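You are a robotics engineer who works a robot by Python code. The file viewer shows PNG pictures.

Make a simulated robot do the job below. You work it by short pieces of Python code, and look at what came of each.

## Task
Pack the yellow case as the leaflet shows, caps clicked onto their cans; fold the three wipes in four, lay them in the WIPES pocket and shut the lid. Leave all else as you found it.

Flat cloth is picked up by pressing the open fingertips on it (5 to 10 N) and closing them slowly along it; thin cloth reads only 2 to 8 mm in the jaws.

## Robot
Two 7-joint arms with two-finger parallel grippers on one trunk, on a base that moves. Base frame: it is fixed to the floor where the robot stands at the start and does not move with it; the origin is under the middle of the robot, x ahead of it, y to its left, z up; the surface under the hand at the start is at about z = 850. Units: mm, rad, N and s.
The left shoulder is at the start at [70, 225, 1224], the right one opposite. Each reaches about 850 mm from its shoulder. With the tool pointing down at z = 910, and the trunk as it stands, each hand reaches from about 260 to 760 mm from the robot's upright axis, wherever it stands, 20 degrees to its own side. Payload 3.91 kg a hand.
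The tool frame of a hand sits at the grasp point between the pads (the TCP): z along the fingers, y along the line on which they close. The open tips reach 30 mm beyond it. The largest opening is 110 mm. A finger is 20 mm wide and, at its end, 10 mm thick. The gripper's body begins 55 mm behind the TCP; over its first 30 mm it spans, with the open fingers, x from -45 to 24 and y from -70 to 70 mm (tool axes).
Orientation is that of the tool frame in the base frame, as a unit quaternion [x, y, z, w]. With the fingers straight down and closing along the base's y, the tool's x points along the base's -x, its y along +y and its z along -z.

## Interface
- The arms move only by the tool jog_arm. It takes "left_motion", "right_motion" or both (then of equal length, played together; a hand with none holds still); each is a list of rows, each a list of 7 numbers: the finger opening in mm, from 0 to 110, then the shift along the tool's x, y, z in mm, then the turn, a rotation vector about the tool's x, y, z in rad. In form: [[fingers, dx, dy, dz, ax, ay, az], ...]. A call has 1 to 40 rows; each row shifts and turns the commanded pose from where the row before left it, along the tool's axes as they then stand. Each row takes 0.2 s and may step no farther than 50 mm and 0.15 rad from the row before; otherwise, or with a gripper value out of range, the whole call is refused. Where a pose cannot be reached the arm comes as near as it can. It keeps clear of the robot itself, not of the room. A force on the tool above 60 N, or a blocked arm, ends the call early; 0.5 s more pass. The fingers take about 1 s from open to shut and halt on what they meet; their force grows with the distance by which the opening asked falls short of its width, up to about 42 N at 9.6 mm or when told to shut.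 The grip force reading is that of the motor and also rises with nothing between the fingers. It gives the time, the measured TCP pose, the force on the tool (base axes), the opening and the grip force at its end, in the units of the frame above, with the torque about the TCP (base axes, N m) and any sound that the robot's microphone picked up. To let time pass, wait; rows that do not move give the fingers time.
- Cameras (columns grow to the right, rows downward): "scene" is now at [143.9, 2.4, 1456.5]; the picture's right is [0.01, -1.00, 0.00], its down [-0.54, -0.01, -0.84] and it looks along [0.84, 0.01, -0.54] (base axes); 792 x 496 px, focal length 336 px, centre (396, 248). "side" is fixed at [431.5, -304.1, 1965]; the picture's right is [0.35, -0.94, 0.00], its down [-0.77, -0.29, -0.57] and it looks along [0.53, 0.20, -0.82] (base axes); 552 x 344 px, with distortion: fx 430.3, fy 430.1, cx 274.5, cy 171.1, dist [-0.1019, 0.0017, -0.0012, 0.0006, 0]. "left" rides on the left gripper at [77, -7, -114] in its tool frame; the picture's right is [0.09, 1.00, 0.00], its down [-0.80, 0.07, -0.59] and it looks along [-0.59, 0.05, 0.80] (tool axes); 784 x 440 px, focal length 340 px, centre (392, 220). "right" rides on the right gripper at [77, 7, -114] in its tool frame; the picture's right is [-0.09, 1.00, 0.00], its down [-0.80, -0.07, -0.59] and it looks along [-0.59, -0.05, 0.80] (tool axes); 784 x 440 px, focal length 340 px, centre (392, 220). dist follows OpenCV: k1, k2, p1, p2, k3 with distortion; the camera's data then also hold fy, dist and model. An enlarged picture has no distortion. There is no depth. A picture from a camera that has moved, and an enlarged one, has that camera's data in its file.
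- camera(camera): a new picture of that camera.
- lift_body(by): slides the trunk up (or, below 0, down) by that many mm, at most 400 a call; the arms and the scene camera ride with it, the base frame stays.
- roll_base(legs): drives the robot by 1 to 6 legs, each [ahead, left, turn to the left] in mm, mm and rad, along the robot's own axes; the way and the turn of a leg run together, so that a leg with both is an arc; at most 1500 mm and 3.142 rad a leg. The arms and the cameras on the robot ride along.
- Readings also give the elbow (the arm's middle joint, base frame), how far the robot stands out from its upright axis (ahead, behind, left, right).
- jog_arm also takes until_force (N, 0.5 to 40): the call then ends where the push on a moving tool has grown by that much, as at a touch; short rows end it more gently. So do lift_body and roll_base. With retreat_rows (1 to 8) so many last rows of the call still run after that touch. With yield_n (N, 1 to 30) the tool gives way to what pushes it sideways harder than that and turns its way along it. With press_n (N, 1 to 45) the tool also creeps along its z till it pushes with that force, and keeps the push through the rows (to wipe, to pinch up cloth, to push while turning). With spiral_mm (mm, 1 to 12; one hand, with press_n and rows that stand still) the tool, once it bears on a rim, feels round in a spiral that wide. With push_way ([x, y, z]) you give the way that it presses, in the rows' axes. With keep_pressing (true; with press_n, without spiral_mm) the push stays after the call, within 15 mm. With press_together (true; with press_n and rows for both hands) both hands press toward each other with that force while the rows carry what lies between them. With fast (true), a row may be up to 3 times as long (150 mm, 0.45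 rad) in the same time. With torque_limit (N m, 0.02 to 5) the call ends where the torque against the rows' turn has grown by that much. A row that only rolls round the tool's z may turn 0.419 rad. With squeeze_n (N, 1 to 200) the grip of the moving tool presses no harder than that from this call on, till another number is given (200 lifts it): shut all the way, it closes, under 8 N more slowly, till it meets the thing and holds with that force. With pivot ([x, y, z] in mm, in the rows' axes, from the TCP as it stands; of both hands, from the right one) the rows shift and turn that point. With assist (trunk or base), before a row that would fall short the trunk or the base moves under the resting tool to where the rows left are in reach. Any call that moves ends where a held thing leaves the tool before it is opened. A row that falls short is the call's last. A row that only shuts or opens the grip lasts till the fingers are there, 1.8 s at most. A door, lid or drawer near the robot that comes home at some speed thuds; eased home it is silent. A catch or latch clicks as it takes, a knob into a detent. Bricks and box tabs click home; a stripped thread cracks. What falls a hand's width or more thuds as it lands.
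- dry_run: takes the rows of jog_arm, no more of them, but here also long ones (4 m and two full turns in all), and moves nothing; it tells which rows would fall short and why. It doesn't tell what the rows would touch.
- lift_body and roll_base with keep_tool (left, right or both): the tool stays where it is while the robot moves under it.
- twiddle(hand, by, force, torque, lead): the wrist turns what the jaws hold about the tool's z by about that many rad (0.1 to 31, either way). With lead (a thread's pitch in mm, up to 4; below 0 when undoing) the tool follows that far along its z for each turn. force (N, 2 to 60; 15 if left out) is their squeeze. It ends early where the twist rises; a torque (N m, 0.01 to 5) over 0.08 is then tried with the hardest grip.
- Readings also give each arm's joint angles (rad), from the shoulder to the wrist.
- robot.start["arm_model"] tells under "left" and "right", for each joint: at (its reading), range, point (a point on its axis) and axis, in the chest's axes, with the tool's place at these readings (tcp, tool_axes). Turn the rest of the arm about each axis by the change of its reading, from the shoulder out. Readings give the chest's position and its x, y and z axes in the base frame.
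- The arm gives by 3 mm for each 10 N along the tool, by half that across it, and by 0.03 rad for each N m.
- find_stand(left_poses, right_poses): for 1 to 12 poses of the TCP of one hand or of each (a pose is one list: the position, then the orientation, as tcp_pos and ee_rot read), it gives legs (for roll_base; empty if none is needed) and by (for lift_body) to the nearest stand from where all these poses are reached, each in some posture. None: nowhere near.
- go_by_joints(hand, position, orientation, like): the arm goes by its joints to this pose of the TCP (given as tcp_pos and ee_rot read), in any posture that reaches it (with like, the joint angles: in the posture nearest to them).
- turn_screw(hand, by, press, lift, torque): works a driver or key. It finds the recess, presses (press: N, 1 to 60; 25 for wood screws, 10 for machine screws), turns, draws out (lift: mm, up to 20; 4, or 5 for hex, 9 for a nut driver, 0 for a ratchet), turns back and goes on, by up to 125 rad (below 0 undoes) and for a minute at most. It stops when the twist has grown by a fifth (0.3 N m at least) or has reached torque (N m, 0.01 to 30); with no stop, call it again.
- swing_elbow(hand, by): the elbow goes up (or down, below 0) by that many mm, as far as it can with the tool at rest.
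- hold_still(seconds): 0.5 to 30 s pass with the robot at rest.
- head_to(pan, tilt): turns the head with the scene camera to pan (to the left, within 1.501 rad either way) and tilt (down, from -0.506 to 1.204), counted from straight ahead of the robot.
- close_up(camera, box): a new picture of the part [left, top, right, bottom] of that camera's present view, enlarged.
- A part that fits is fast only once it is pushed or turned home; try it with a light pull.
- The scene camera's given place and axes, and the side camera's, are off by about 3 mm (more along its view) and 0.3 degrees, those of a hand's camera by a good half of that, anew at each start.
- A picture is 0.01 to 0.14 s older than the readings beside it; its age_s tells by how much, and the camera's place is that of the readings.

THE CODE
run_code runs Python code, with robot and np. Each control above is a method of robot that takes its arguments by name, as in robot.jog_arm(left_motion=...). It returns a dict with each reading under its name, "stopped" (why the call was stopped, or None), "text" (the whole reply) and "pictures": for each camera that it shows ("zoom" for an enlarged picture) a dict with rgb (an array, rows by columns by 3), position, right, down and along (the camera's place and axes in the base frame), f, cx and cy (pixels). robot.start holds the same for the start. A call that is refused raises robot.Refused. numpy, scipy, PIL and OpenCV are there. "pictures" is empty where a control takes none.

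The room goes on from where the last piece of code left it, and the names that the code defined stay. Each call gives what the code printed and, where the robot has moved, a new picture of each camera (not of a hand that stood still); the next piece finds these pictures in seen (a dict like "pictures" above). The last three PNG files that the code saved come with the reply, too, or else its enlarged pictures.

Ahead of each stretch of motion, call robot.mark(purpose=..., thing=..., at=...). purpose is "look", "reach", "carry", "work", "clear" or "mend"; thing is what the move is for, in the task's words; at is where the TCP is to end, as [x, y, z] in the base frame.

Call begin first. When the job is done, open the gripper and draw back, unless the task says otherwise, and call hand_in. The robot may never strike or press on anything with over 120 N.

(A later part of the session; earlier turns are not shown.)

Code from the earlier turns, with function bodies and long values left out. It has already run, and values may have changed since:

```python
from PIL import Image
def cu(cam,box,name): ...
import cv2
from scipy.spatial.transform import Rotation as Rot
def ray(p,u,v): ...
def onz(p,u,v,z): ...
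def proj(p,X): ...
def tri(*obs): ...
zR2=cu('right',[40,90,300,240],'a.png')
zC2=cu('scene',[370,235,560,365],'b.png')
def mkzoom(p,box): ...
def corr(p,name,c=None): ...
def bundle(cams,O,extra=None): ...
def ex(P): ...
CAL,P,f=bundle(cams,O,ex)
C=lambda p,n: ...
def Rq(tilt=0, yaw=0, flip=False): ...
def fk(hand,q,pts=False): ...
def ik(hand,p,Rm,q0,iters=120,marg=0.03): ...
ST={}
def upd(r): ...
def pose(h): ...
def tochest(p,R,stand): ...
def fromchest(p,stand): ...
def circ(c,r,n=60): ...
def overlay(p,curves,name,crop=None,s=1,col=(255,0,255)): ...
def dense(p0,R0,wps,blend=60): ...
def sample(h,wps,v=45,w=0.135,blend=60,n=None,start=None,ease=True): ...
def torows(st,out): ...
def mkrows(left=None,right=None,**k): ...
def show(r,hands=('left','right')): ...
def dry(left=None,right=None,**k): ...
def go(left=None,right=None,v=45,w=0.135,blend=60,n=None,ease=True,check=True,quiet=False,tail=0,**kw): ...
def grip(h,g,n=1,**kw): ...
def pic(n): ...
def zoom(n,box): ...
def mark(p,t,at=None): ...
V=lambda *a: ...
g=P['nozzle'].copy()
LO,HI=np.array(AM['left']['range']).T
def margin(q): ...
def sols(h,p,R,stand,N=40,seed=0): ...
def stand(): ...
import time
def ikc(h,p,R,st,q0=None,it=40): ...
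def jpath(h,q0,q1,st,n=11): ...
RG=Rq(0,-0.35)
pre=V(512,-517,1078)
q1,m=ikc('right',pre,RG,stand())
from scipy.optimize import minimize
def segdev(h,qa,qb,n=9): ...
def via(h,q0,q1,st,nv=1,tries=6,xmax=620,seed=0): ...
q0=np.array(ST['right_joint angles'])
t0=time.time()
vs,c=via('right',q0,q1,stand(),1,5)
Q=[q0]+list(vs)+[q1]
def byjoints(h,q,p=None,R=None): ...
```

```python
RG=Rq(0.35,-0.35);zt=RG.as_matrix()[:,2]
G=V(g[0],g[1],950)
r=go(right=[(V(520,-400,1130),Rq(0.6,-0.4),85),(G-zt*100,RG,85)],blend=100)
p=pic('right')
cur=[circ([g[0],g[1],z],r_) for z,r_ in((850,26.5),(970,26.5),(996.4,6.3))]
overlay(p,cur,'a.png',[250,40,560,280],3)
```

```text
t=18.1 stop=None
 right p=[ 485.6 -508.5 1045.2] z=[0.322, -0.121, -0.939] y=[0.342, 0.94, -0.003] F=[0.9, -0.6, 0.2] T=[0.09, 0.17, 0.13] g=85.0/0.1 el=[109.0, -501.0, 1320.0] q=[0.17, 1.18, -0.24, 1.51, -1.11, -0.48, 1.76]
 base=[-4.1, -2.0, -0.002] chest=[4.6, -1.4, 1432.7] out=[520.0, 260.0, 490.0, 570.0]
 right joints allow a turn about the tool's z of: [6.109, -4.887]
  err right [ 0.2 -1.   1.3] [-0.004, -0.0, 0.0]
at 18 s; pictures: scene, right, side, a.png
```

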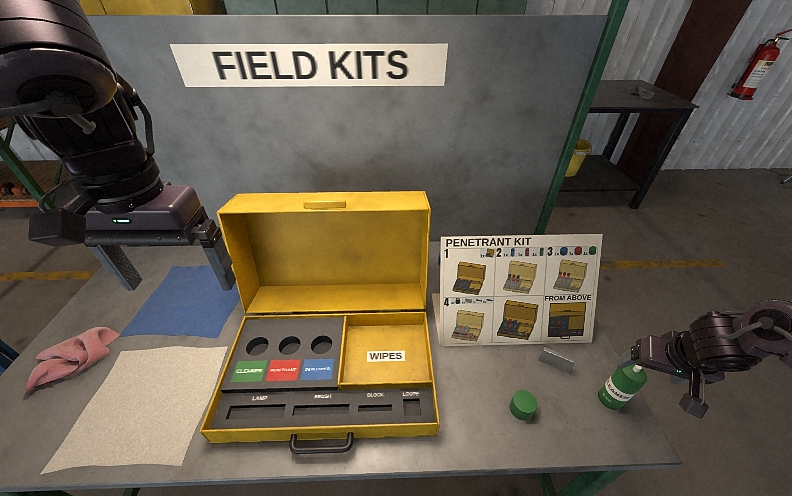

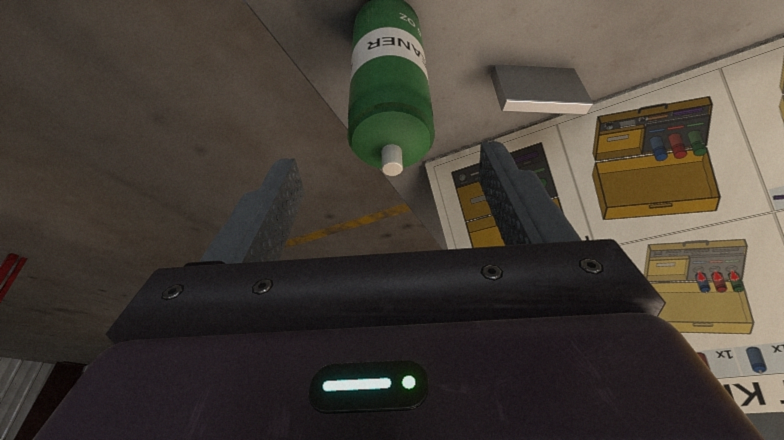

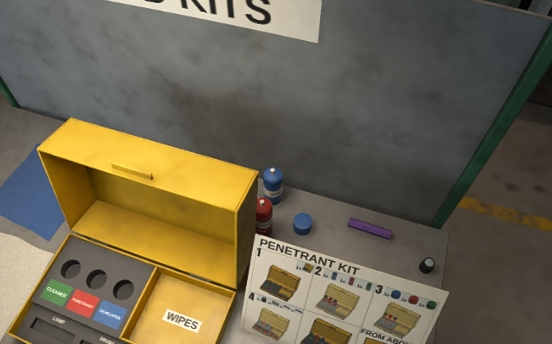

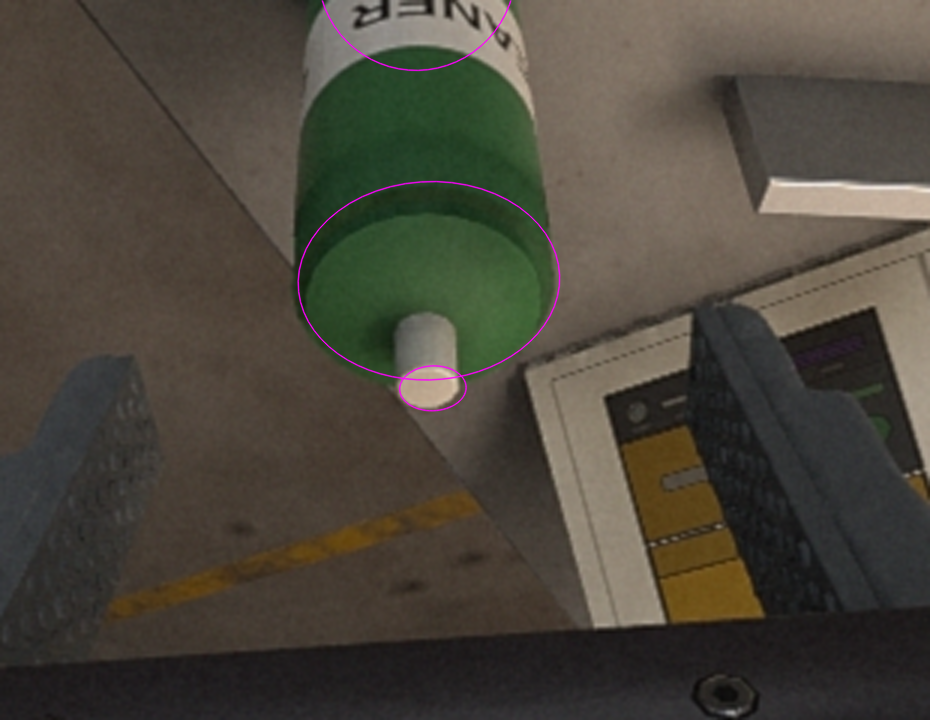

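```python
pG=p;zblk=zoom('right',[470,45,610,125])
Image.fromarray(zblk['rgb']).save('b.png')
X,e=tri((p,392.7,169.3),(C(zR2,'right'),135,327),(C(zC2,'scene'),478,59));print(X,e,onz(p,392.7,169.3,X[2]))
g=onz(p,392.7,169.3,X[2])
G=V(g[0],g[1],948)
r=go(right=[(G,RG,75)],v=35)
r=grip('right',0,squeeze_n=30)
p=pic('right')
cur=[circ([g[0],g[1],z],r_) for z,r_ in((850,26.5),(970,26.5),(900,26.5))]
overlay(p,cur,'a.png',[200,0,600,280],2)
```

```text
[ 518.4 -520.4  995.3] [0.2, 0.1, 0.3] [ 518.1 -520.4  995.3]
t=19.5 stop=None
 right p=[ 517.7 -520.6  948. ] z=[0.319, -0.12, -0.94] y=[0.341, 0.94, -0.004] F=[0.0, 0.0, -0.1] T=[-0.15, 0.14, 0.07] g=75.0/0.0 el=[146.1, -464.0, 1268.0] q=[0.33, 0.95, -0.41, 1.13, -0.88, -0.51, 1.43]
 base=[-4.1, -2.0, -0.002] chest=[5.2, -1.3, 1432.7] out=[550.0, 260.0, 490.0, 580.0]
 right joints allow a turn about the tool's z of: [5.76, -5.061]
  err right [-0.4 -0.2  0. ] [-0.003, 0.004, 0.002]
t=20.6 stop=None
 right p=[ 517.9 -520.4  948.4] z=[0.318, -0.118, -0.941] y=[0.341, 0.94, -0.003] F=[1.4, -0.9, 0.0] T=[-0.04, 0.36, 0.04] g=52.6/24.2 el=[148.0, -464.0, 1268.0] q=[0.34, 0.95, -0.41, 1.12, -0.89, -0.5, 1.43]
 base=[-4.1, -2.0, -0.002] chest=[4.7, -1.1, 1432.8] out=[550.0, 260.0, 490.0, 580.0]
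 right joints allow a turn about the tool's z of: [5.76, -5.061]
at 21 s; pictures: scene, right, side, b.png, a.png
```

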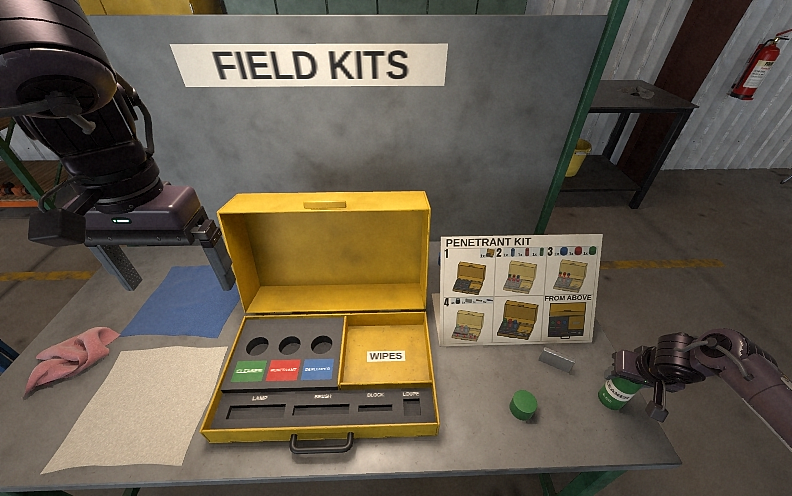

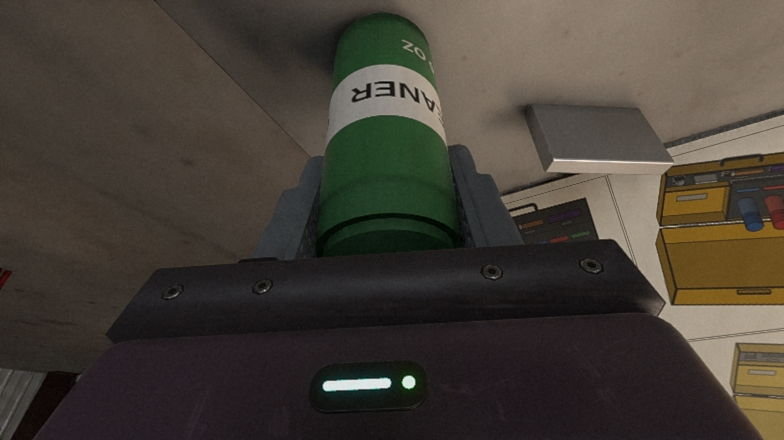

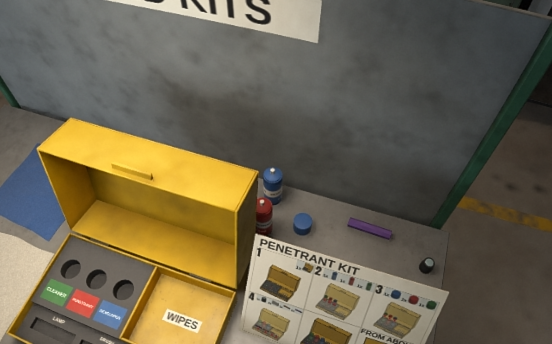

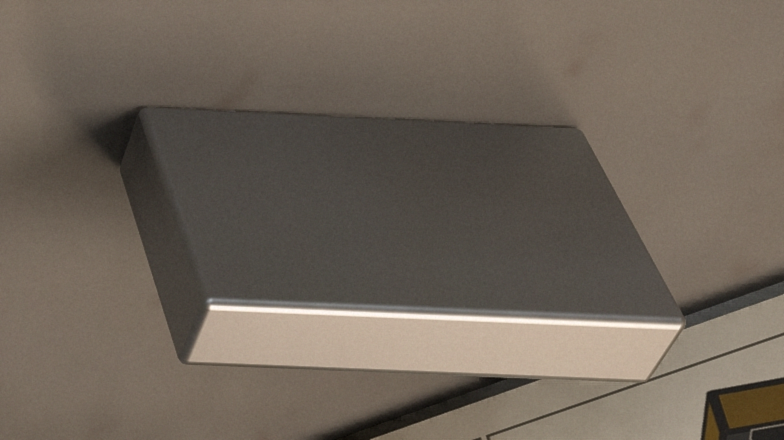

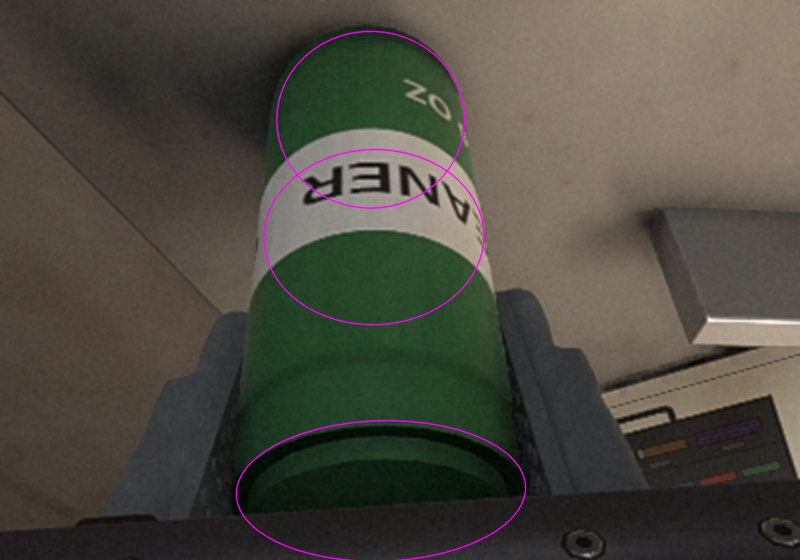

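```python
def inhand(h,pw,Rw=Rot.identity()):
    p,R=pose(h);return (R.inv().apply(np.array(pw,float)-p),R.inv()*Rw)
def toolfor(ih,pw,Rw=Rot.identity()):
    R=Rw*ih[1].inv();return np.array(pw,float)-R.apply(ih[0]),R
Z=lambda a:Rot.from_euler('z',a)
IH={'right':inhand('right',[g[0],g[1],847.5])}
print(IH['right'][0])
for b in((0,300),(20,330),(0,380)):
    print(b,[round(ikc('right',*toolfor(IH['right'],V(632,350,z),Z(dy)),(*b,0,1432))[1],2) for z in(866,930) for dy in(0.35,0.7)])
def drive(x,y,th=None,**kw):
    X,Y,T=ST['robot x, y, heading'];d=Z(-T).apply([x-X,y-Y,0])
    dth=0 if th is None else th-T
    if abs(dth)>1e-4:
        # the leg is an arc: convert the chord into the way along the robot's own axes
        d=Z(-dth/2).apply(d)*(dth/2)/np.sin(dth/2)
    r=upd(robot.roll_base(legs=[[float(d[0]),float(d[1]),float(dth)]],**kw));show(r);return r
mark('carry','green can',toolfor(IH['right'],V(632,350,866),Z(0.6))[0])
p0,R0=pose('right')
tp,tR=toolfor(IH['right'],V(600,350-345,960),Z(0.6))
r=go(right=[(p0+[0,0,110],R0,0),(tp,tR)],blend=70)
r=drive(10,343)
```

```text
[34.   0.3 95. ]
(0, 300) [0.24, 0.28, 0.28, 0.32]
(20, 330) [0.38, 0.43, 0.36, 0.39]
(0, 380) [0.46, 0.49, 0.43, 0.43]
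t=24.3 stop=None
 right p=[ 601.5    6.8 1061.4] z=[0.331, 0.083, -0.94] y=[-0.248, 0.969, -0.001] F=[0.1, -1.8, -3.7] T=[0.17, 0.09, 0.07] g=52.6/25.0 el=[324.0, -248.0, 1274.0] q=[0.97, 0.13, -0.97, 1.1, -1.25, -0.9, 1.81]
 base=[-4.1, -2.0, -0.002] chest=[6.4, 1.7, 1432.2] out=[630.0, 260.0, 500.0, 330.0]
 right joints allow a turn about the tool's z of: [2.793, -5.76]
  err right [1.7 1.9 0.5] [0.002, -0.002, -0.002]
t=27.4 stop=None
 left p=[ 450.3  612.7 1364.7] z=[-0.0, -0.004, -1.0] y=[0.002, 1.0, -0.004] F=[0.0, -0.9, 0.0] T=[0.19, 0.13, -0.05] g=110.0/0.1 el=[181.0, 754.0, 1646.0] q=[-0.35, 2.42, 0.63, 1.93, -1.33, 0.76, 2.46]
 right p=[ 615.1  347.3 1062. ] z=[0.333, 0.081, -0.939] y=[-0.243, 0.97, -0.003] F=[2.1, 1.0, -2.6] T=[-0.09, 0.31, -0.06] g=52.6/25.5 el=[337.0, 92.0, 1273.0] q=[0.97, 0.13, -0.97, 1.1, -1.25, -0.9, 1.82]
 base=[13.2, 342.1, -0.005] chest=[20.4, 344.5, 1432.2] out=[630.0, 260.0, 500.0, 330.0]
at 27 s; pictures: scene, right, left, side
```

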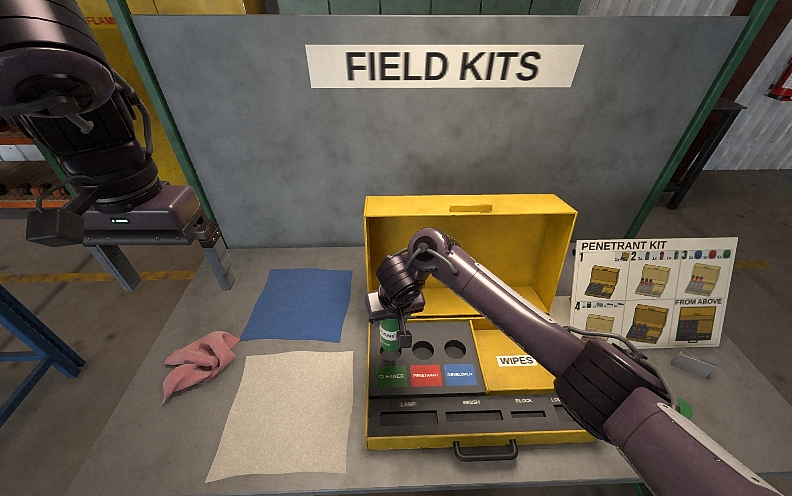

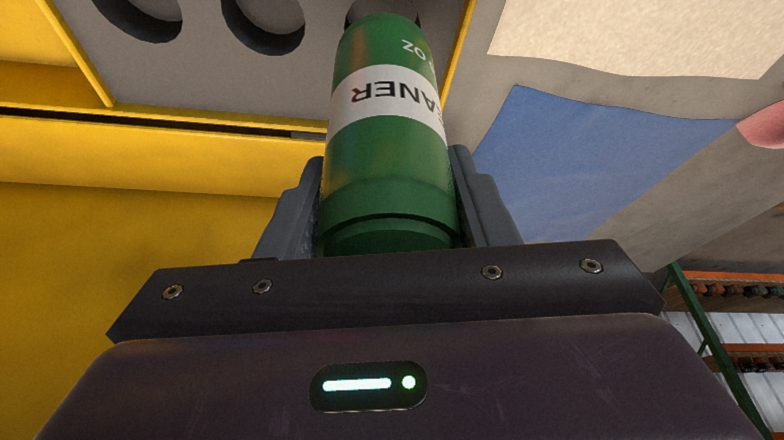

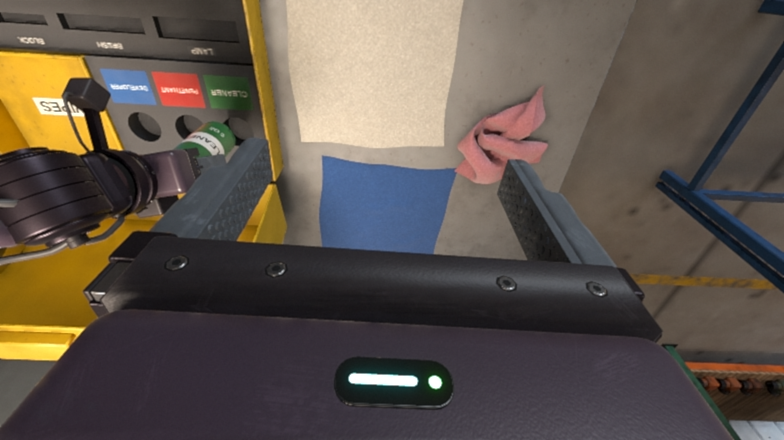

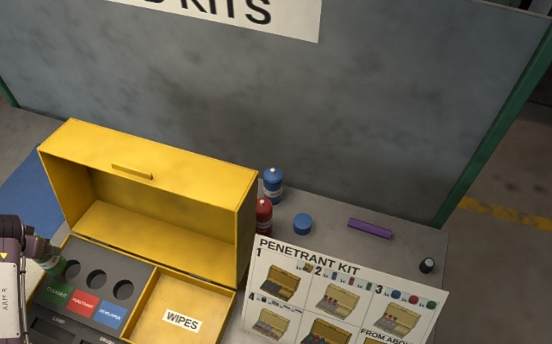

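```python
p=pic('right')
def heldcurves(h,ih,lst):
    pt,Rt=pose(h);c=pt+Rt.apply(ih[0]);Ro=Rt*ih[1]
    return [c+Ro.apply(circ([0,0,z],r_)) for z,r_ in lst]
cur=[circ(P[k],27.5) for k in('hole_g','hole_r','hole_b')]+heldcurves('right',IH['right'],[(0,26.5),(50,26.5),(122,26.5)])
z=zoom('right',[80,0,480,225])
overlay(z,cur,'a.png',None,1.5)
pk_l=zoom('left',[400,60,600,200]);pk_s=zoom('scene',[150,315,260,415])
Image.fromarray(pk_l['rgb']).save('b.png');Image.fromarray(pk_s['rgb']).save('c.png')
```

```text
at 27 s; pictures: a.png, b.png, c.png
```

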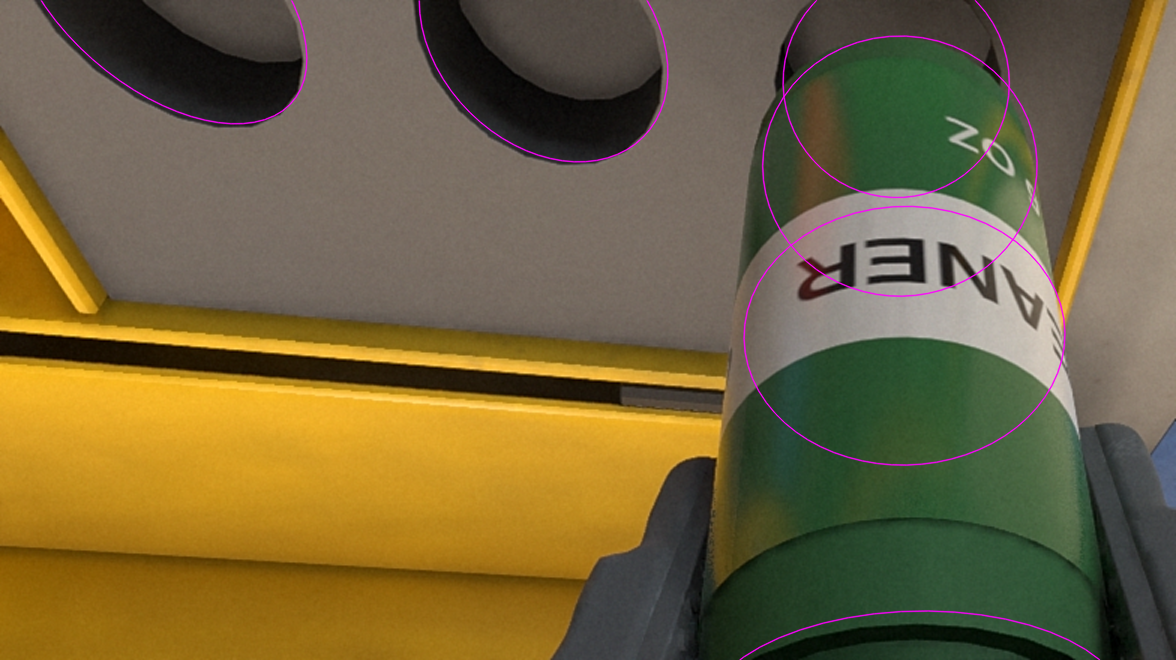

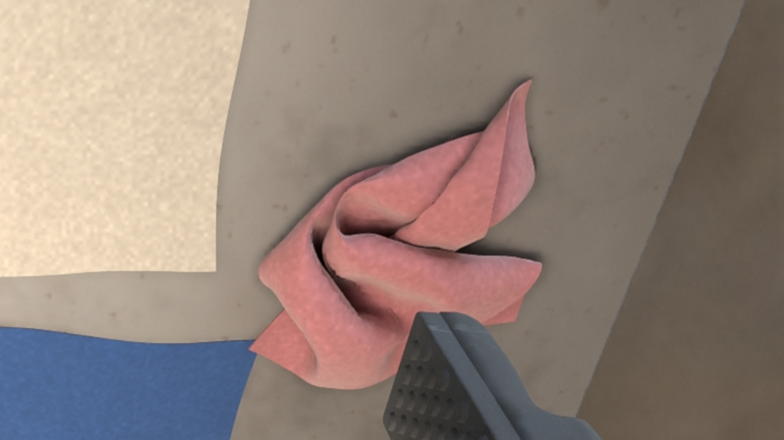

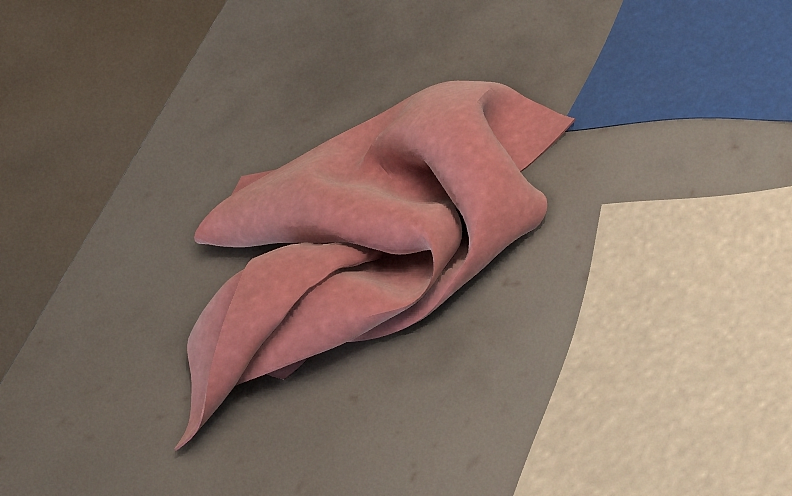

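```python
def held(h):
    p,R=pose(h);return p+R.apply(IH[h][0]),(R*IH[h][1])
Hg=P['hole_g'].copy()
tp,tR=toolfor(IH['right'],V(Hg[0],Hg[1],906),Z(0.6))
r=go(right=[(tp+[0,0,30],tR),(tp,tR)],v=30,blend=20,tail=1)
print(held('right')[0],held('right')[1].as_rotvec().round(3).tolist())
tp,tR=toolfor(IH['right'],V(Hg[0],Hg[1],860),Z(0.6))
r=go(right=[(tp,tR)],v=8,until_force=7,ease=False)
print(held('right')[0])
```

```text
t=29.2 stop=None
 right p=[ 631.6  347.2 1006.9] z=[0.329, 0.084, -0.941] y=[-0.251, 0.968, -0.002] F=[1.5, 1.3, -3.9] T=[-0.26, 0.3, 0.06] g=52.6/24.6 el=[334.0, 104.0, 1268.0] q=[0.96, 0.1, -1.06, 0.93, -1.01, -0.81, 1.61]
 base=[13.3, 342.1, -0.005] chest=[20.1, 342.9, 1432.2] out=[650.0, 260.0, 500.0, 320.0]
 right joints allow a turn about the tool's z of: [2.793, -5.76]
  err right [-0.7 -2.9  0. ] [0.001, -0.001, 0.002]
[631.8 347.4 906. ] [0.001, -0.001, 0.602]
t=31.8 stop=stopped in row 6 (right hand): the force on the tool changed by as much as was asked; the commanded pose now lies on the row's line, as far along as the tool got
 right p=[632.9 350.6 964. ] z=[0.331, 0.082, -0.94] y=[-0.251, 0.968, -0.004] F=[1.8, 0.5, -1.3] T=[-0.12, 0.16, 0.05] g=52.6/25.5 el=[329.0, 117.0, 1260.0] q=[0.93, 0.05, -1.12, 0.81, -0.86, -0.75, 1.51]
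 base=[13.3, 342.1, -0.005] chest=[20.7, 343.3, 1432.1] out=[650.0, 260.0, 500.0, 300.0]
 right joints allow a turn about the tool's z of: [2.793, -5.585]
 stopped in row 6 (right hand): the force on the tool changed by as much as was asked; the commanded pose now lies on the row's line, as far along as the tool got
  err right [0.6 0.5 3.1] [-0.001, -0.003, 0.001]
[633.4 350.6 863.1]
at 32 s; pictures: scene, right, side
```

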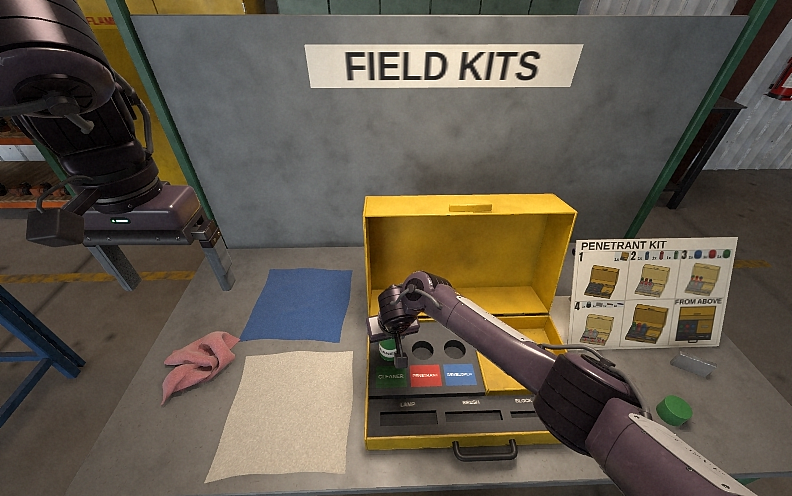

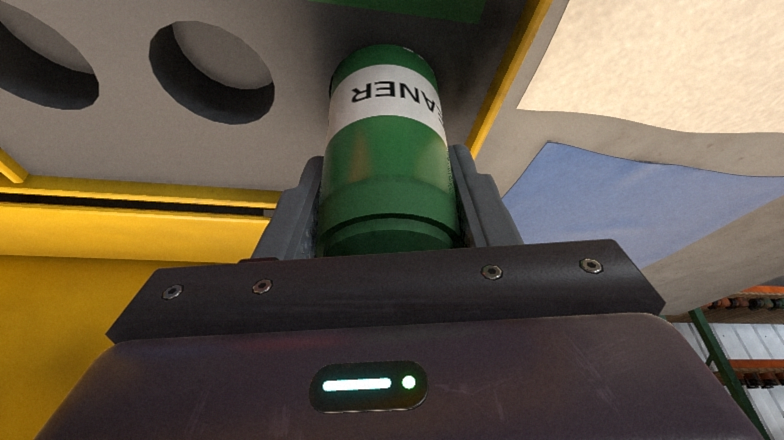

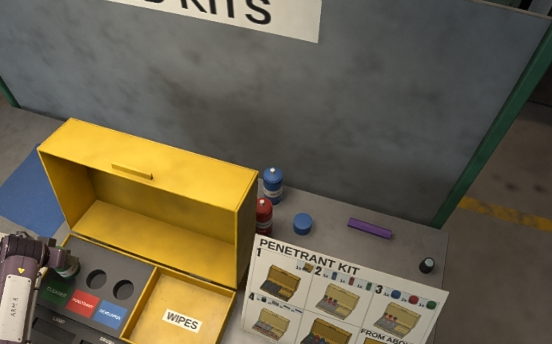

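```python
def rel(x,y,z,tilt=0,yaw=0,flip=False,st=None):
    st=st or stand();return Z(st[2]).apply([x,y,0])+[st[0],st[1],z],Rq(tilt,yaw+st[2],flip)
p0,R0=pose('right');zt=R0.as_matrix()[:,2]
tp,tR=rel(350,-140,1085,0,1.2)
wp=[(p0-zt*110,R0,76),(tp,tR,85)]
print(dry(right=wp))
mark('clear','green can',tp)
r=grip('right',76)
r=go(right=wp,blend=60)
```

```text
every row is in reach
t=32.5 stop=None
 right p=[632.3 351.  963.8] z=[0.331, 0.082, -0.94] y=[-0.251, 0.968, -0.004] F=[1.3, -0.7, -0.3] T=[0.09, 0.26, 0.12] g=75.7/0.2 el=[329.0, 118.0, 1260.0] q=[0.93, 0.05, -1.12, 0.81, -0.86, -0.75, 1.51]
 base=[13.2, 342.1, -0.005] chest=[19.8, 343.4, 1432.2] out=[650.0, 260.0, 500.0, 300.0]
 right joints allow a turn about the tool's z of: [2.793, -5.585]
t=35.8 stop=None
 right p=[ 362.6  199.7 1086.1] z=[-0.005, 0.004, -1.0] y=[-0.93, 0.367, 0.006] F=[1.2, 1.0, -0.7] T=[-0.08, 0.23, 0.01] g=84.6/0.0 el=[312.0, -77.0, 1410.0] q=[1.5, 0.76, -1.79, 2.16, -1.37, -0.19, 1.76]
 base=[13.2, 342.1, -0.005] chest=[18.8, 342.0, 1431.2] out=[490.0, 260.0, 490.0, 490.0]
 right joints allow a turn about the tool's z of: [1.222, -4.887]
  err right [ 0.  -0.7  1.1] [0.004, 0.005, 0.0]
at 36 s; pictures: scene, right, side
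```

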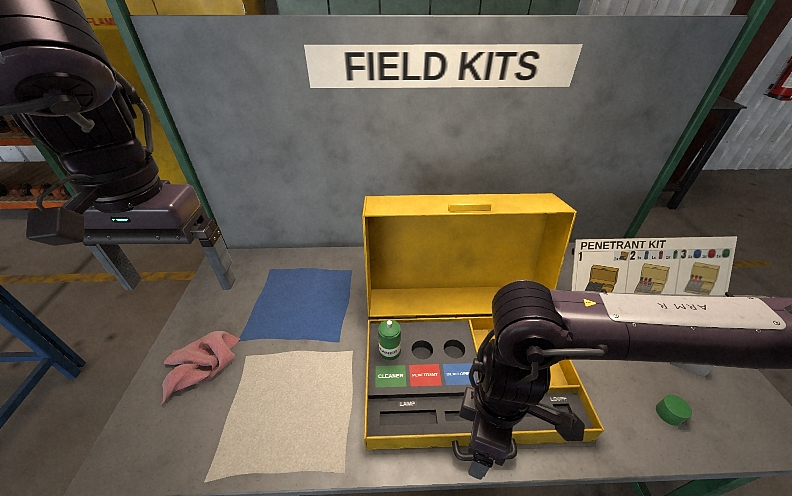

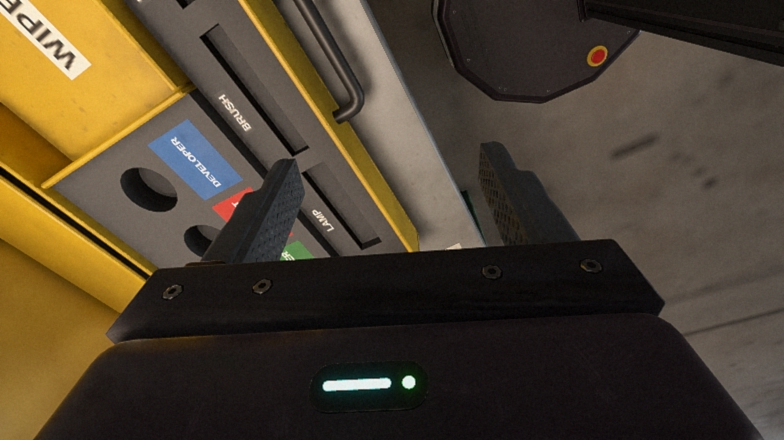

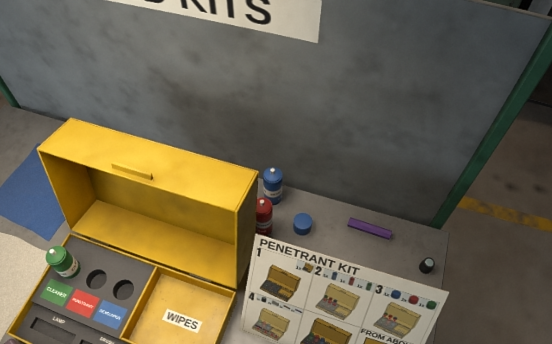

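```python
p=pic('right');zb=stand()
print([np.round(np.linalg.norm(onz(p,u,v,z)[:2]-zb[:2])) for z in(200,300) for u,v in((440,22),(457,71),(495,97),(545,100),(597,77))], onz(p,583,20,250)[:2]-zb[:2])
def box(c,h,R=Rot.identity()): return (np.array(c,float),np.array(h,float),R.as_matrix())
ENV={'table':box((742,195,830),(372,795,18),Z(.03)),
 'board':box((1140,195,900),(28,795,900),Z(.03)),
 'leaflet':box((748,-333,980),(8,213,152),Z(.03)*Rot.from_euler('y',0.515)),
 'lid':box((825,162,1043),(63,249,152),Z(.029)*Rot.from_euler('y',0.215)),
 'case':box((580,156,878),(150,249,30),Z(.029)),
 'legR':box((755,-565,250),(360,25,250),Z(.03))}
def sdf(X,skip=()):
    out={}
    for k,(c,h,R) in ENV.items():
        if k in skip: continue
        d=np.abs((X-c)@R)-h
        out[k]=np.linalg.norm(np.maximum(d,0),axis=1)+np.minimum(d.max(1),0)
    return out
def armspheres(h,q,st,g=85,load=0):
    T,RR,Ps,Ax=fk(h,q,True);S=[]
    for t in np.linspace(0,1,4):S.append((*(Ps[1]+(Ps[3]-Ps[1])*t),72))
    for t in np.linspace(.2,.85,5):S.append((*(Ps[3]+(Ps[5]-Ps[3])*t),45))
    S.append((*Ps[5],58));S.append((*(T+RR@[0,0,-135]),48))
    S.append((*(T+RR@[85,0,-125]),32))
    for x in(-33,12):
        for y in(-58,0,58):S.append((*(T+RR@[x,y,-69]),15))
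    for s in(-1,1):
        for z in(-30,0,22):S.append((*(T+RR@[0,s*(g/2+5),z]),10))
    S=np.array(S)
    if load:
        for d in np.linspace(0,load-27,3):S=np.vstack([S,(*(T-[0,0,d]),28)])
    return np.array([fromchest(s[:3],st) for s in S]),S[:,3]
def clear(h,q,st,g=85,load=0,skip=()):
    X,r_=armspheres(h,q,st,g,load);D=sdf(X,skip)
    k=min(D,key=lambda k:(D[k]-r_).min());i=int((D[k]-r_).argmin());return round(float((D[k]-r_)[i])),k,i
def bodyclear(st):
    X=np.array([[st[0],st[1],150]]+[fromchest(v,st) for v in([60,100,0],[60,-100,0],[70,0,250],[0,0,-200])]);r_=np.array([262,115,115,130,130]);D=sdf(X)
    k=min(D,key=lambda k:(D[k]-r_).min());return round(float((D[k]-r_).min())),k
def qnow(h): return np.array(ST[h+'_joint angles'])
ZB=1375
stL=(1010,-900,np.radians(45),ZB);stR=(770,-900,np.radians(110),ZB)
Rred=Rq(0.95,np.radians(92));Rblu=Rq(0.9,np.radians(62))
for nm,h,st,pp,RR in(('red','left',stL,V(957,-84,955),Rred),('redpre','left',stL,V(962,-200,1010),Rred),('travL','left',stL,V(985,-350,1215),Rq(1.25,np.radians(90))),('blue','right',stR,V(1055,-78,955),Rblu),('bluepre','right',stR,V(1000,-200,1030),Rblu),('travR','right',stR,*rel(450,-230,1150,1.1,-0.2,st=stR))):
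    q,m=ikc(h,pp,RR,st);print(nm,np.round(q,2).tolist(),round(m,2),clear(h,q,st,70),fromchest(fk(h,q,True)[2][3],st),bodyclear(st))
```

```text
[np.float64(258.0), np.float64(265.0), np.float64(263.0), np.float64(270.0), np.float64(281.0), np.float64(268.0), np.float64(264.0), np.float64(246.0), np.float64(231.0), np.float64(224.0)] [-56.8  87.9]
red [0.15, 1.08, -0.55, 1.31, -0.03, -0.73, 1.61] 1.2 (1, 'leaflet', 6) [ 745.9 -474.9 1230.5] (55, 'legR')
redpre [-0.39, 0.58, 0.17, 1.87, 0.32, -0.94, 0.75] 0.64 (-29, 'leaflet', 5) [ 729.9 -621.1 1138. ] (55, 'legR')
travL [-0.79, 2.51, -0.38, 2.49, 1.45, -1.71, 1.6] -0.11 (55, 'board', 12) [ 900.2 -429.6 1531. ] (55, 'legR')
blue [0.7, 0.69, -0.76, 0.8, -0.07, -0.75, 1.41] 0.77 (-5, 'board', 3) [1066.8 -536.4 1201. ] (48, 'legR')
bluepre [0.27, 0.92, -0.48, 1.64, -0.15, -1.21, 1.55] 0.79 (-61, 'board', 3) [1150.9 -611.3 1198.3] (48, 'legR')
travR [-0.31, 0.32, -0.45, 2.47, 0.99, -0.89, -0.35] 0.04 (-3, 'leaflet', 11) [1058.6 -791.1 1095.8] (48, 'legR')
at 36 s; pictures: none, as the robot has not moved
```

```python
def track(h,q,wps,st,gain=0.0,start=None,v=25,blend=60,ref=None,kexp=5):
    if start is None:
        T,RR=fk(h,q);start=(fromchest(T,st),Z(st[2])*Rot.from_matrix(RR))
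    _,out=sample(h,wps,v=v,w=v*0.003,blend=blend,start=start,ease=False);Q=[];worst=0
    for pp,RR,g_ in out:
        pc,Rc=tochest(pp,RR,st)
        if gain:
            T,R_,Ps,Ax=fk(h,q,True);J=np.vstack([np.cross(Ax,T-Ps).T/300,Ax.T]);n=np.linalg.svd(J)[2][-1]
            gr=(np.exp(-kexp*(HI-q))-np.exp(-kexp*(q-LO))) if ref is None else (q-ref)
            q=q-gain*n*(n@gr)
        q,e,a=ik(h,pc,Rc,q,30,0.05);worst=max(worst,e,a*300);Q.append(q)
    return np.array(Q),worst
qs=[V(0.82,0.68,-1.03,1.93,-1.21,-1.71,2.03),V(0.17,1.18,-0.24,1.51,-1.11,-0.48,1.76),V(0.33,0.95,-0.41,1.13,-0.88,-0.51,1.43),V(0.97,0.13,-0.97,1.1,-1.25,-0.9,1.81),V(0.96,0.1,-1.06,0.93,-1.01,-0.81,1.61),V(0.93,0.05,-1.12,0.81,-0.86,-0.75,1.51),V(1.5,0.76,-1.79,2.16,-1.37,-0.19,1.76)]
s0=(0,0,0,1432)
for a,b in zip(qs[:-1],qs[1:]):
    T,RR=fk('right',b);w_=[(fromchest(T,s0),Rot.from_matrix(RR))]
    print('true',b.tolist())
    for gain,ref in((0,None),(0.3,None),(0.05,(LO+HI)/2)):
        print('   ',gain,np.round(track('right',a,w_,s0,gain,ref=ref)[0][-1],2).tolist())
```

```text
true [0.17, 1.18, -0.24, 1.51, -1.11, -0.48, 1.76]
    0 [0.6, 1.36, -0.89, 1.54, -0.95, -0.31, 1.93]
    0.3 [0.43, 1.33, -0.66, 1.54, -0.99, -0.35, 1.89]
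    0.05 [0.13, 1.11, -0.12, 1.5, -1.16, -0.54, 1.71]
true [0.33, 0.95, -0.41, 1.13, -0.88, -0.51, 1.43]
    0 [0.33, 0.95, -0.41, 1.13, -0.88, -0.51, 1.43]
    0.3 [0.34, 0.96, -0.44, 1.13, -0.88, -0.5, 1.45]
    0.05 [0.32, 0.94, -0.38, 1.13, -0.88, -0.52, 1.41]
true [0.97, 0.13, -0.97, 1.1, -1.25, -0.9, 1.81]
    0 [0.85, 0.08, -0.76, 1.11, -1.23, -1.08, 1.64]
    0.3 [0.87, 0.09, -0.8, 1.1, -1.24, -1.05, 1.68]
    0.05 [0.73, 0.01, -0.56, 1.15, -1.13, -1.26, 1.4]
true [0.96, 0.1, -1.06, 0.93, -1.01, -0.81, 1.61]
    0 [0.96, 0.1, -1.06, 0.93, -1.01, -0.81, 1.61]
    0.3 [0.96, 0.1, -1.06, 0.93, -1.01, -0.81, 1.61]
    0.05 [0.92, 0.09, -0.98, 0.94, -0.99, -0.87, 1.54]
true [0.93, 0.05, -1.12, 0.81, -0.86, -0.75, 1.51]
    0 [0.93, 0.05, -1.13, 0.81, -0.86, -0.74, 1.52]
    0.3 [0.93, 0.05, -1.13, 0.81, -0.86, -0.75, 1.52]
    0.05 [0.9, 0.05, -1.06, 0.82, -0.84, -0.79, 1.45]
true [1.5, 0.76, -1.79, 2.16, -1.37, -0.19, 1.76]
    0 [1.44, 0.77, -1.72, 2.15, -1.42, -0.21, 1.75]
    0.3 [1.45, 0.77, -1.73, 2.16, -1.41, -0.21, 1.75]
    0.05 [1.44, 0.77, -1.72, 2.15, -1.42, -0.21, 1.75]
at 36 s; pictures: none, as the robot has not moved
```

```python
def ikdown(h,p,R,st,want=0.0):
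    # posture whose elbow lies 'want' rad outward of straight down
    pc,Rc=tochest(p,R,st);sg=1 if h=='left' else -1;best=None
    for q3 in np.linspace(-1.2,1.0,23):
        q,e,a=ik(h,pc,Rc,V(0.3,0.4,q3,1.3,-0.4*0+q3*0.5,-1.0,-q3),60,0.05)
        if e>2 or a>0.01:continue
        ang=swivel(h,q)
        if best is None or abs(ang-want)<best[0]:best=(abs(ang-want),q,ang)
    if best is None:return None
    q=best[1]
    for k in range(30):
        T,R_,Ps,Ax=fk(h,q,True);J=np.vstack([np.cross(Ax,T-Ps).T/300,Ax.T]);n=np.linalg.svd(J)[2][-1]
        a0=swivel(h,q);d=(swivel(h,q+0.01*n)-a0)/0.01
        if abs(a0-want)<0.02 or abs(d)<1e-3:break
        q2,e,a=ik(h,pc,Rc,q+n*np.clip((want-a0)/d,-.15,.15),20,0.05)
        if e>2 or a>0.01:break
        q=q2
    return q
def swivel(h,q):
    T,RR,Ps,Ax=fk(h,q,True);u=Ps[5]-Ps[1];u/=np.linalg.norm(u);dn=V(0,0,-1)+u*u[2];dn/=np.linalg.norm(dn)
    o=np.cross(dn,u)*(-1 if h=='left' else 1);o=o if o[1]*(1 if h=='left' else -1)*np.sign(u[0])>0 else -o
    e=Ps[3]-Ps[1];return float(np.arctan2(e@o,e@dn))
ZB=1432
stL=(1010,-895,np.radians(45),ZB);stR=(725,-888,np.radians(110),ZB)
TRV={'left':(440,420,1220,1.15,0.65),'right':(520,-290,1220,1.15,-0.3)}
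QT={h:ikdown(h,*rel(*TRV[h]),stand(),0.15) for h in TRV}
for h in QT:print(h,np.round(QT[h],2).tolist(),round(margin(QT[h]),2),fk(h,QT[h],True)[2][3])
def legto(a,b):
    dth=b[2]-a[2];d=Z(-a[2]).apply([b[0]-a[0],b[1]-a[1],0])
    if abs(dth)>1e-4:d=Z(-dth/2).apply(d)*(dth/2)/np.sin(dth/2)
    return [float(d[0]),float(d[1]),float(dth)]
def arc(a,leg,n=25):
    out=[a];x,y,t=a[:3]
    for k in range(n):
        d=Z(t+leg[2]/n/2).apply([leg[0]/n,leg[1]/n,0]);x+=d[0];y+=d[1];t+=leg[2]/n;out.append((x,y,t,a[3]))
    return out
def checkdrive(a,pts,Q,load={}):
    for b in pts:
        b=(b[0],b[1],np.radians(b[2]),a[3]);S=arc(a,legto(a,b))
        print(' to',b[:2],'leg',np.round(legto(a,b),2).tolist(),'body',min(bodyclear(s) for s in S),{h:min(clear(h,Q[h],s,85,load.get(h,0)) for s in S) for h in Q});a=b
    return a
def checkarm(h,q,wps,st,g=70,load=0,skip=()):
    Q,wst=track(h,q,wps,st);print(' ',h,'worst',round(wst,1),'clear',min(clear(h,x,st,g,load,skip) for x in Q),'end',clear(h,Q[-1],st,g,load,skip),np.round(Q[-1],2).tolist(),'margin',round(min(margin(x) for x in Q),2));return Q[-1]
checkdrive(stand(),[(40,-700,0),(725,-888,110)],QT)
qr=checkarm('right',QT['right'],[(V(957,-260,1130),Rq(1.0,np.radians(90))),(V(957,-180,1010),Rred),(V(957,-84,955),Rred)],stR)
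checkdrive(stR,[(660,-1130,75),(1010,-895,45)],QT,{'right':108})
ql=checkarm('left',QT['left'],[(V(1000,-200,1050),Rblu),(V(1055,-78,955),Rblu)],stL)
checkdrive(stL,[(100,-800,0),(13,230,0)],QT,{'right':108,'left':108})
```

```text
left [-0.3, 0.06, 0.12, 2.39, 0.78, -0.9, -0.32] 0.12 [  -2.6  243.2 -291.4]
right [-0.16, 0.15, -0.14, 2.28, 0.65, -0.94, -0.23] 0.23 [  39.5 -266.5 -296.4]
 to (40, -700) leg [29.41, -1042.03, 0.0] body (96, 'legR') {'left': (265, 'case', 11), 'right': (219, 'lid', 23)}
 to (725, -888) leg [279.96, -783.92, 1.92] body (35, 'legR') {'left': (289, 'leaflet', 20), 'right': (46, 'leaflet', 11)}
  right worst 0.1 clear (24, 'lid', 14) end (24, 'lid', 14) [0.45, 0.27, 0.33, 0.78, -0.14, -0.34, 0.05] margin 0.24
 to (660, -1130) leg [-242.69, 76.68, -0.61] body (35, 'legR') {'left': (328, 'table', 11), 'right': (-4, 'leaflet', 26)}
 to (1010, -895) leg [382.87, -187.75, -0.52] body (50, 'legR') {'left': (38, 'board', 12), 'right': (29, 'board', 23)}
  left worst 0.1 clear (-4, 'leaflet', 3) end (9, 'leaflet', 3) [0.27, 0.33, 0.46, 0.97, -0.32, -0.43, 0.12] margin 0.17
 to (100, -800) leg [-825.43, 447.42, -0.79] body (39, 'legR') {'left': (-4, 'leaflet', 26), 'right': (252, 'board', 9)}
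 to (13, 230) leg [-87.0, 1030.0, 0.0] body (50, 'legR') {'left': (204, 'case', 26), 'right': (199, 'leaflet', 26)}
at 36 s; pictures: none, as the robot has not moved
```

```python
TRV={'left':(430,450,1235,1.2,0.7),'right':(530,-290,1235,1.2,-0.3)}
QT={h:ikdown(h,*rel(*TRV[h]),stand(),0.2) for h in TRV}
for h in QT:
    print(h,np.round(QT[h],2).tolist(),round(margin(QT[h]),2));print(segdev(h,qnow(h),QT[h])[:3]);jpath(h,qnow(h),QT[h],stand(),6)
vl,c=via('left',qnow('left'),QT['left'],stand(),1,3);print(np.round(vl,2).tolist(),c)
Q=[qnow('left')]+list(vl)+[QT['left']]
for a,b in zip(Q[:-1],Q[1:]):
    print(segdev('left',a,b)[:3]);jpath('left',a,b,stand(),5)
```

```text
left [-0.32, 0.08, 0.22, 2.4, 0.7, -0.89, -0.23] 0.11
(np.float64(135.21812604321715), np.float64(470.22933019956287), np.float64(3.343632336865125))
0.0 tcp [ 449.6  611.7 1368.9] wr [ 448.3  611.8 1558.9] el [ 185.2  755.5 1646.6] [0.01, -0.0, -1.0]
0.2 tcp [ 512.   607.2 1334.7] wr [ 439.7  683.1 1493.1] el [ 147.5  842.2 1542. ] [0.38, -0.4, -0.83]
0.4 tcp [ 560.6  607.3 1357.8] wr [ 417.2  711.4 1426.2] el [ 101.7  868.4 1411.3] [0.76, -0.54, -0.36]
0.6 tcp [ 571.3  670.8 1392.8] wr [ 386.8  712.1 1373.9] el [  58.1  828.4 1283.3] [0.97, -0.21, 0.1]
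0.8 tcp [ 526.8  767.5 1356. ] wr [ 350.5  699.7 1335.6] el [  26.5  730.9 1186.3] [0.93, 0.36, 0.11]
1.0 tcp [ 445.3  790.  1235. ] wr [ 309.3  676.7 1303.9] el [  13.3  597.4 1142.1] [0.71, 0.6, -0.36]
right [-0.12, 0.21, -0.17, 2.27, 0.66, -0.93, -0.18] 0.24
(np.float64(378.4876789227099), np.float64(974.4468759441036), np.float64(3.13805772484411))
0.0 tcp [ 363.3  202.  1088.9] wr [ 362.6  201.  1278.9] el [ 315.1  -75.2 1410.4] [0.0, 0.01, -1.0]
0.2 tcp [ 359.5  393.7 1141.2] wr [ 340.   282.3 1293.9] el [ 317.6  -48.4 1336.7] [0.1, 0.59, -0.8]
0.4 tcp [ 395.2  487.6 1273.3] wr [ 336.5  319.  1338.5] el [ 291.6  -21.2 1262.1] [0.3, 0.89, -0.34]
0.6 tcp [ 490.2  434.  1378.3] wr [ 361.8  294.  1374.4] el [ 237.9    6.  1197.6] [0.67, 0.74, 0.02]
0.8 tcp [ 573.7  259.6 1361.8] wr [ 389.7  212.6 1363.6] el [ 161.5   32.8 1153.4] [0.97, 0.25, -0.01]
1.0 tcp [ 541.7   49.4 1235.1] wr [ 372.7  102.5 1303.9] el [  70.6   59.3 1137.2] [0.89, -0.28, -0.36]
[[-0.3, 0.78, 0.47, 2.39, -0.69, -1.03, 1.36]] 793.6114628158307
(np.float64(46.050536291190156), np.float64(185.8217694005668), np.float64(1.5827886220334766))
0.0 tcp [ 449.6  611.7 1368.9] wr [ 448.3  611.8 1558.9] el [ 185.2  755.5 1646.6] [0.01, -0.0, -1.0]
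0.2 tcp [ 494.9  649.2 1327.8] wr [ 426.6  675.4 1503.1] el [ 151.4  834.4 1557.7] [0.36, -0.14, -0.92]
0.5 tcp [ 528.7  666.7 1307.7] wr [ 398.4  699.8 1441.9] el [ 112.5  868.1 1445.3] [0.69, -0.17, -0.71]
0.8 tcp [ 537.   689.4 1303.9] wr [ 369.2  692.2 1392.9] el [  75.5  850.9 1328.7] [0.88, -0.01, -0.47]
1.0 tcp [ 507.9  719.5 1290.9] wr [ 341.7  666.8 1366.3] el [  46.7  785.6 1227.8] [0.87, 0.28, -0.4]
(np.float64(23.033482030904597), np.float64(137.85857006567034), np.float64(0.5409953757894738))
0.0 tcp [ 507.9  719.5 1290.9] wr [ 341.7  666.8 1366.3] el [  46.7  785.6 1227.8] [0.87, 0.28, -0.4]
0.2 tcp [ 514.8  720.5 1298.4] wr [ 342.6  667.7 1358.9] el [  35.3  745.5 1194.5] [0.91, 0.28, -0.32]
0.5 tcp [ 508.   740.6 1297.5] wr [ 337.6  673.1 1347.5] el [  25.7  699.7 1168.6] [0.9, 0.36, -0.26]
0.8 tcp [ 484.9  769.1 1277.5] wr [ 326.3  678.1 1329.1] el [  18.2  649.9 1151. ] [0.83, 0.48, -0.27]
1.0 tcp [ 445.3  790.  1235. ] wr [ 309.3  676.7 1303.9] el [  13.3  597.4 1142.1] [0.71, 0.6, -0.36]
at 36 s; pictures: none, as the robot has not moved
```

```python
mark('reach','red can',[957,-84,955])
byjoints('left',QT['left'],*rel(*TRV['left']))
tp,tR=rel(*TRV['right'])
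Q,wst=track('right',qnow('right'),[(tp,tR)],stand());print(np.round(Q[-1],2).tolist(),wst,swivel('right',Q[-1]),fk('right',Q[-1],True)[2][3])
r=go(right=[(tp,tR,80)])
```

```text
t=40.2 stop=None
 left p=[ 445.9  790.2 1235.3] z=[0.717, 0.595, -0.363] y=[-0.638, 0.77, 0.001] F=[0.2, -1.1, -0.9] T=[0.32, 0.18, 0.24] g=110.0/0.0 el=[-7.0, 781.0, 1242.0] q=[-0.55, 0.79, 0.09, 2.38, 0.92, -1.05, 0.32]
 base=[13.2, 342.1, -0.005] chest=[17.7, 342.5, 1431.9] out=[500.0, 260.0, 520.0, 490.0]
[1.45, 1.35, -1.91, 2.29, 0.12, -1.2, 1.66] 0.18238167791350032 1.654564623813034 [ 147.7 -514.9  -16.5]
t=43.9 stop=None
 right p=[ 540.7   48.4 1236.5] z=[0.889, -0.281, -0.362] y=[0.301, 0.954, -0.002] F=[2.5, 0.3, -3.9] T=[-0.23, -0.05, -0.06] g=79.6/0.1 el=[164.0, -173.0, 1417.0] q=[1.48, 1.35, -1.92, 2.29, 0.09, -1.21, 1.69]
 base=[13.3, 342.1, -0.005] chest=[17.1, 341.6, 1431.8] out=[570.0, 260.0, 520.0, 580.0]
 right joints allow a turn about the tool's z of: [3.491, -5.585]
  err right [-1.  -1.1  1.5] [-0.002, 0.001, -0.001]
at 44 s; pictures: scene, right, left, side
```

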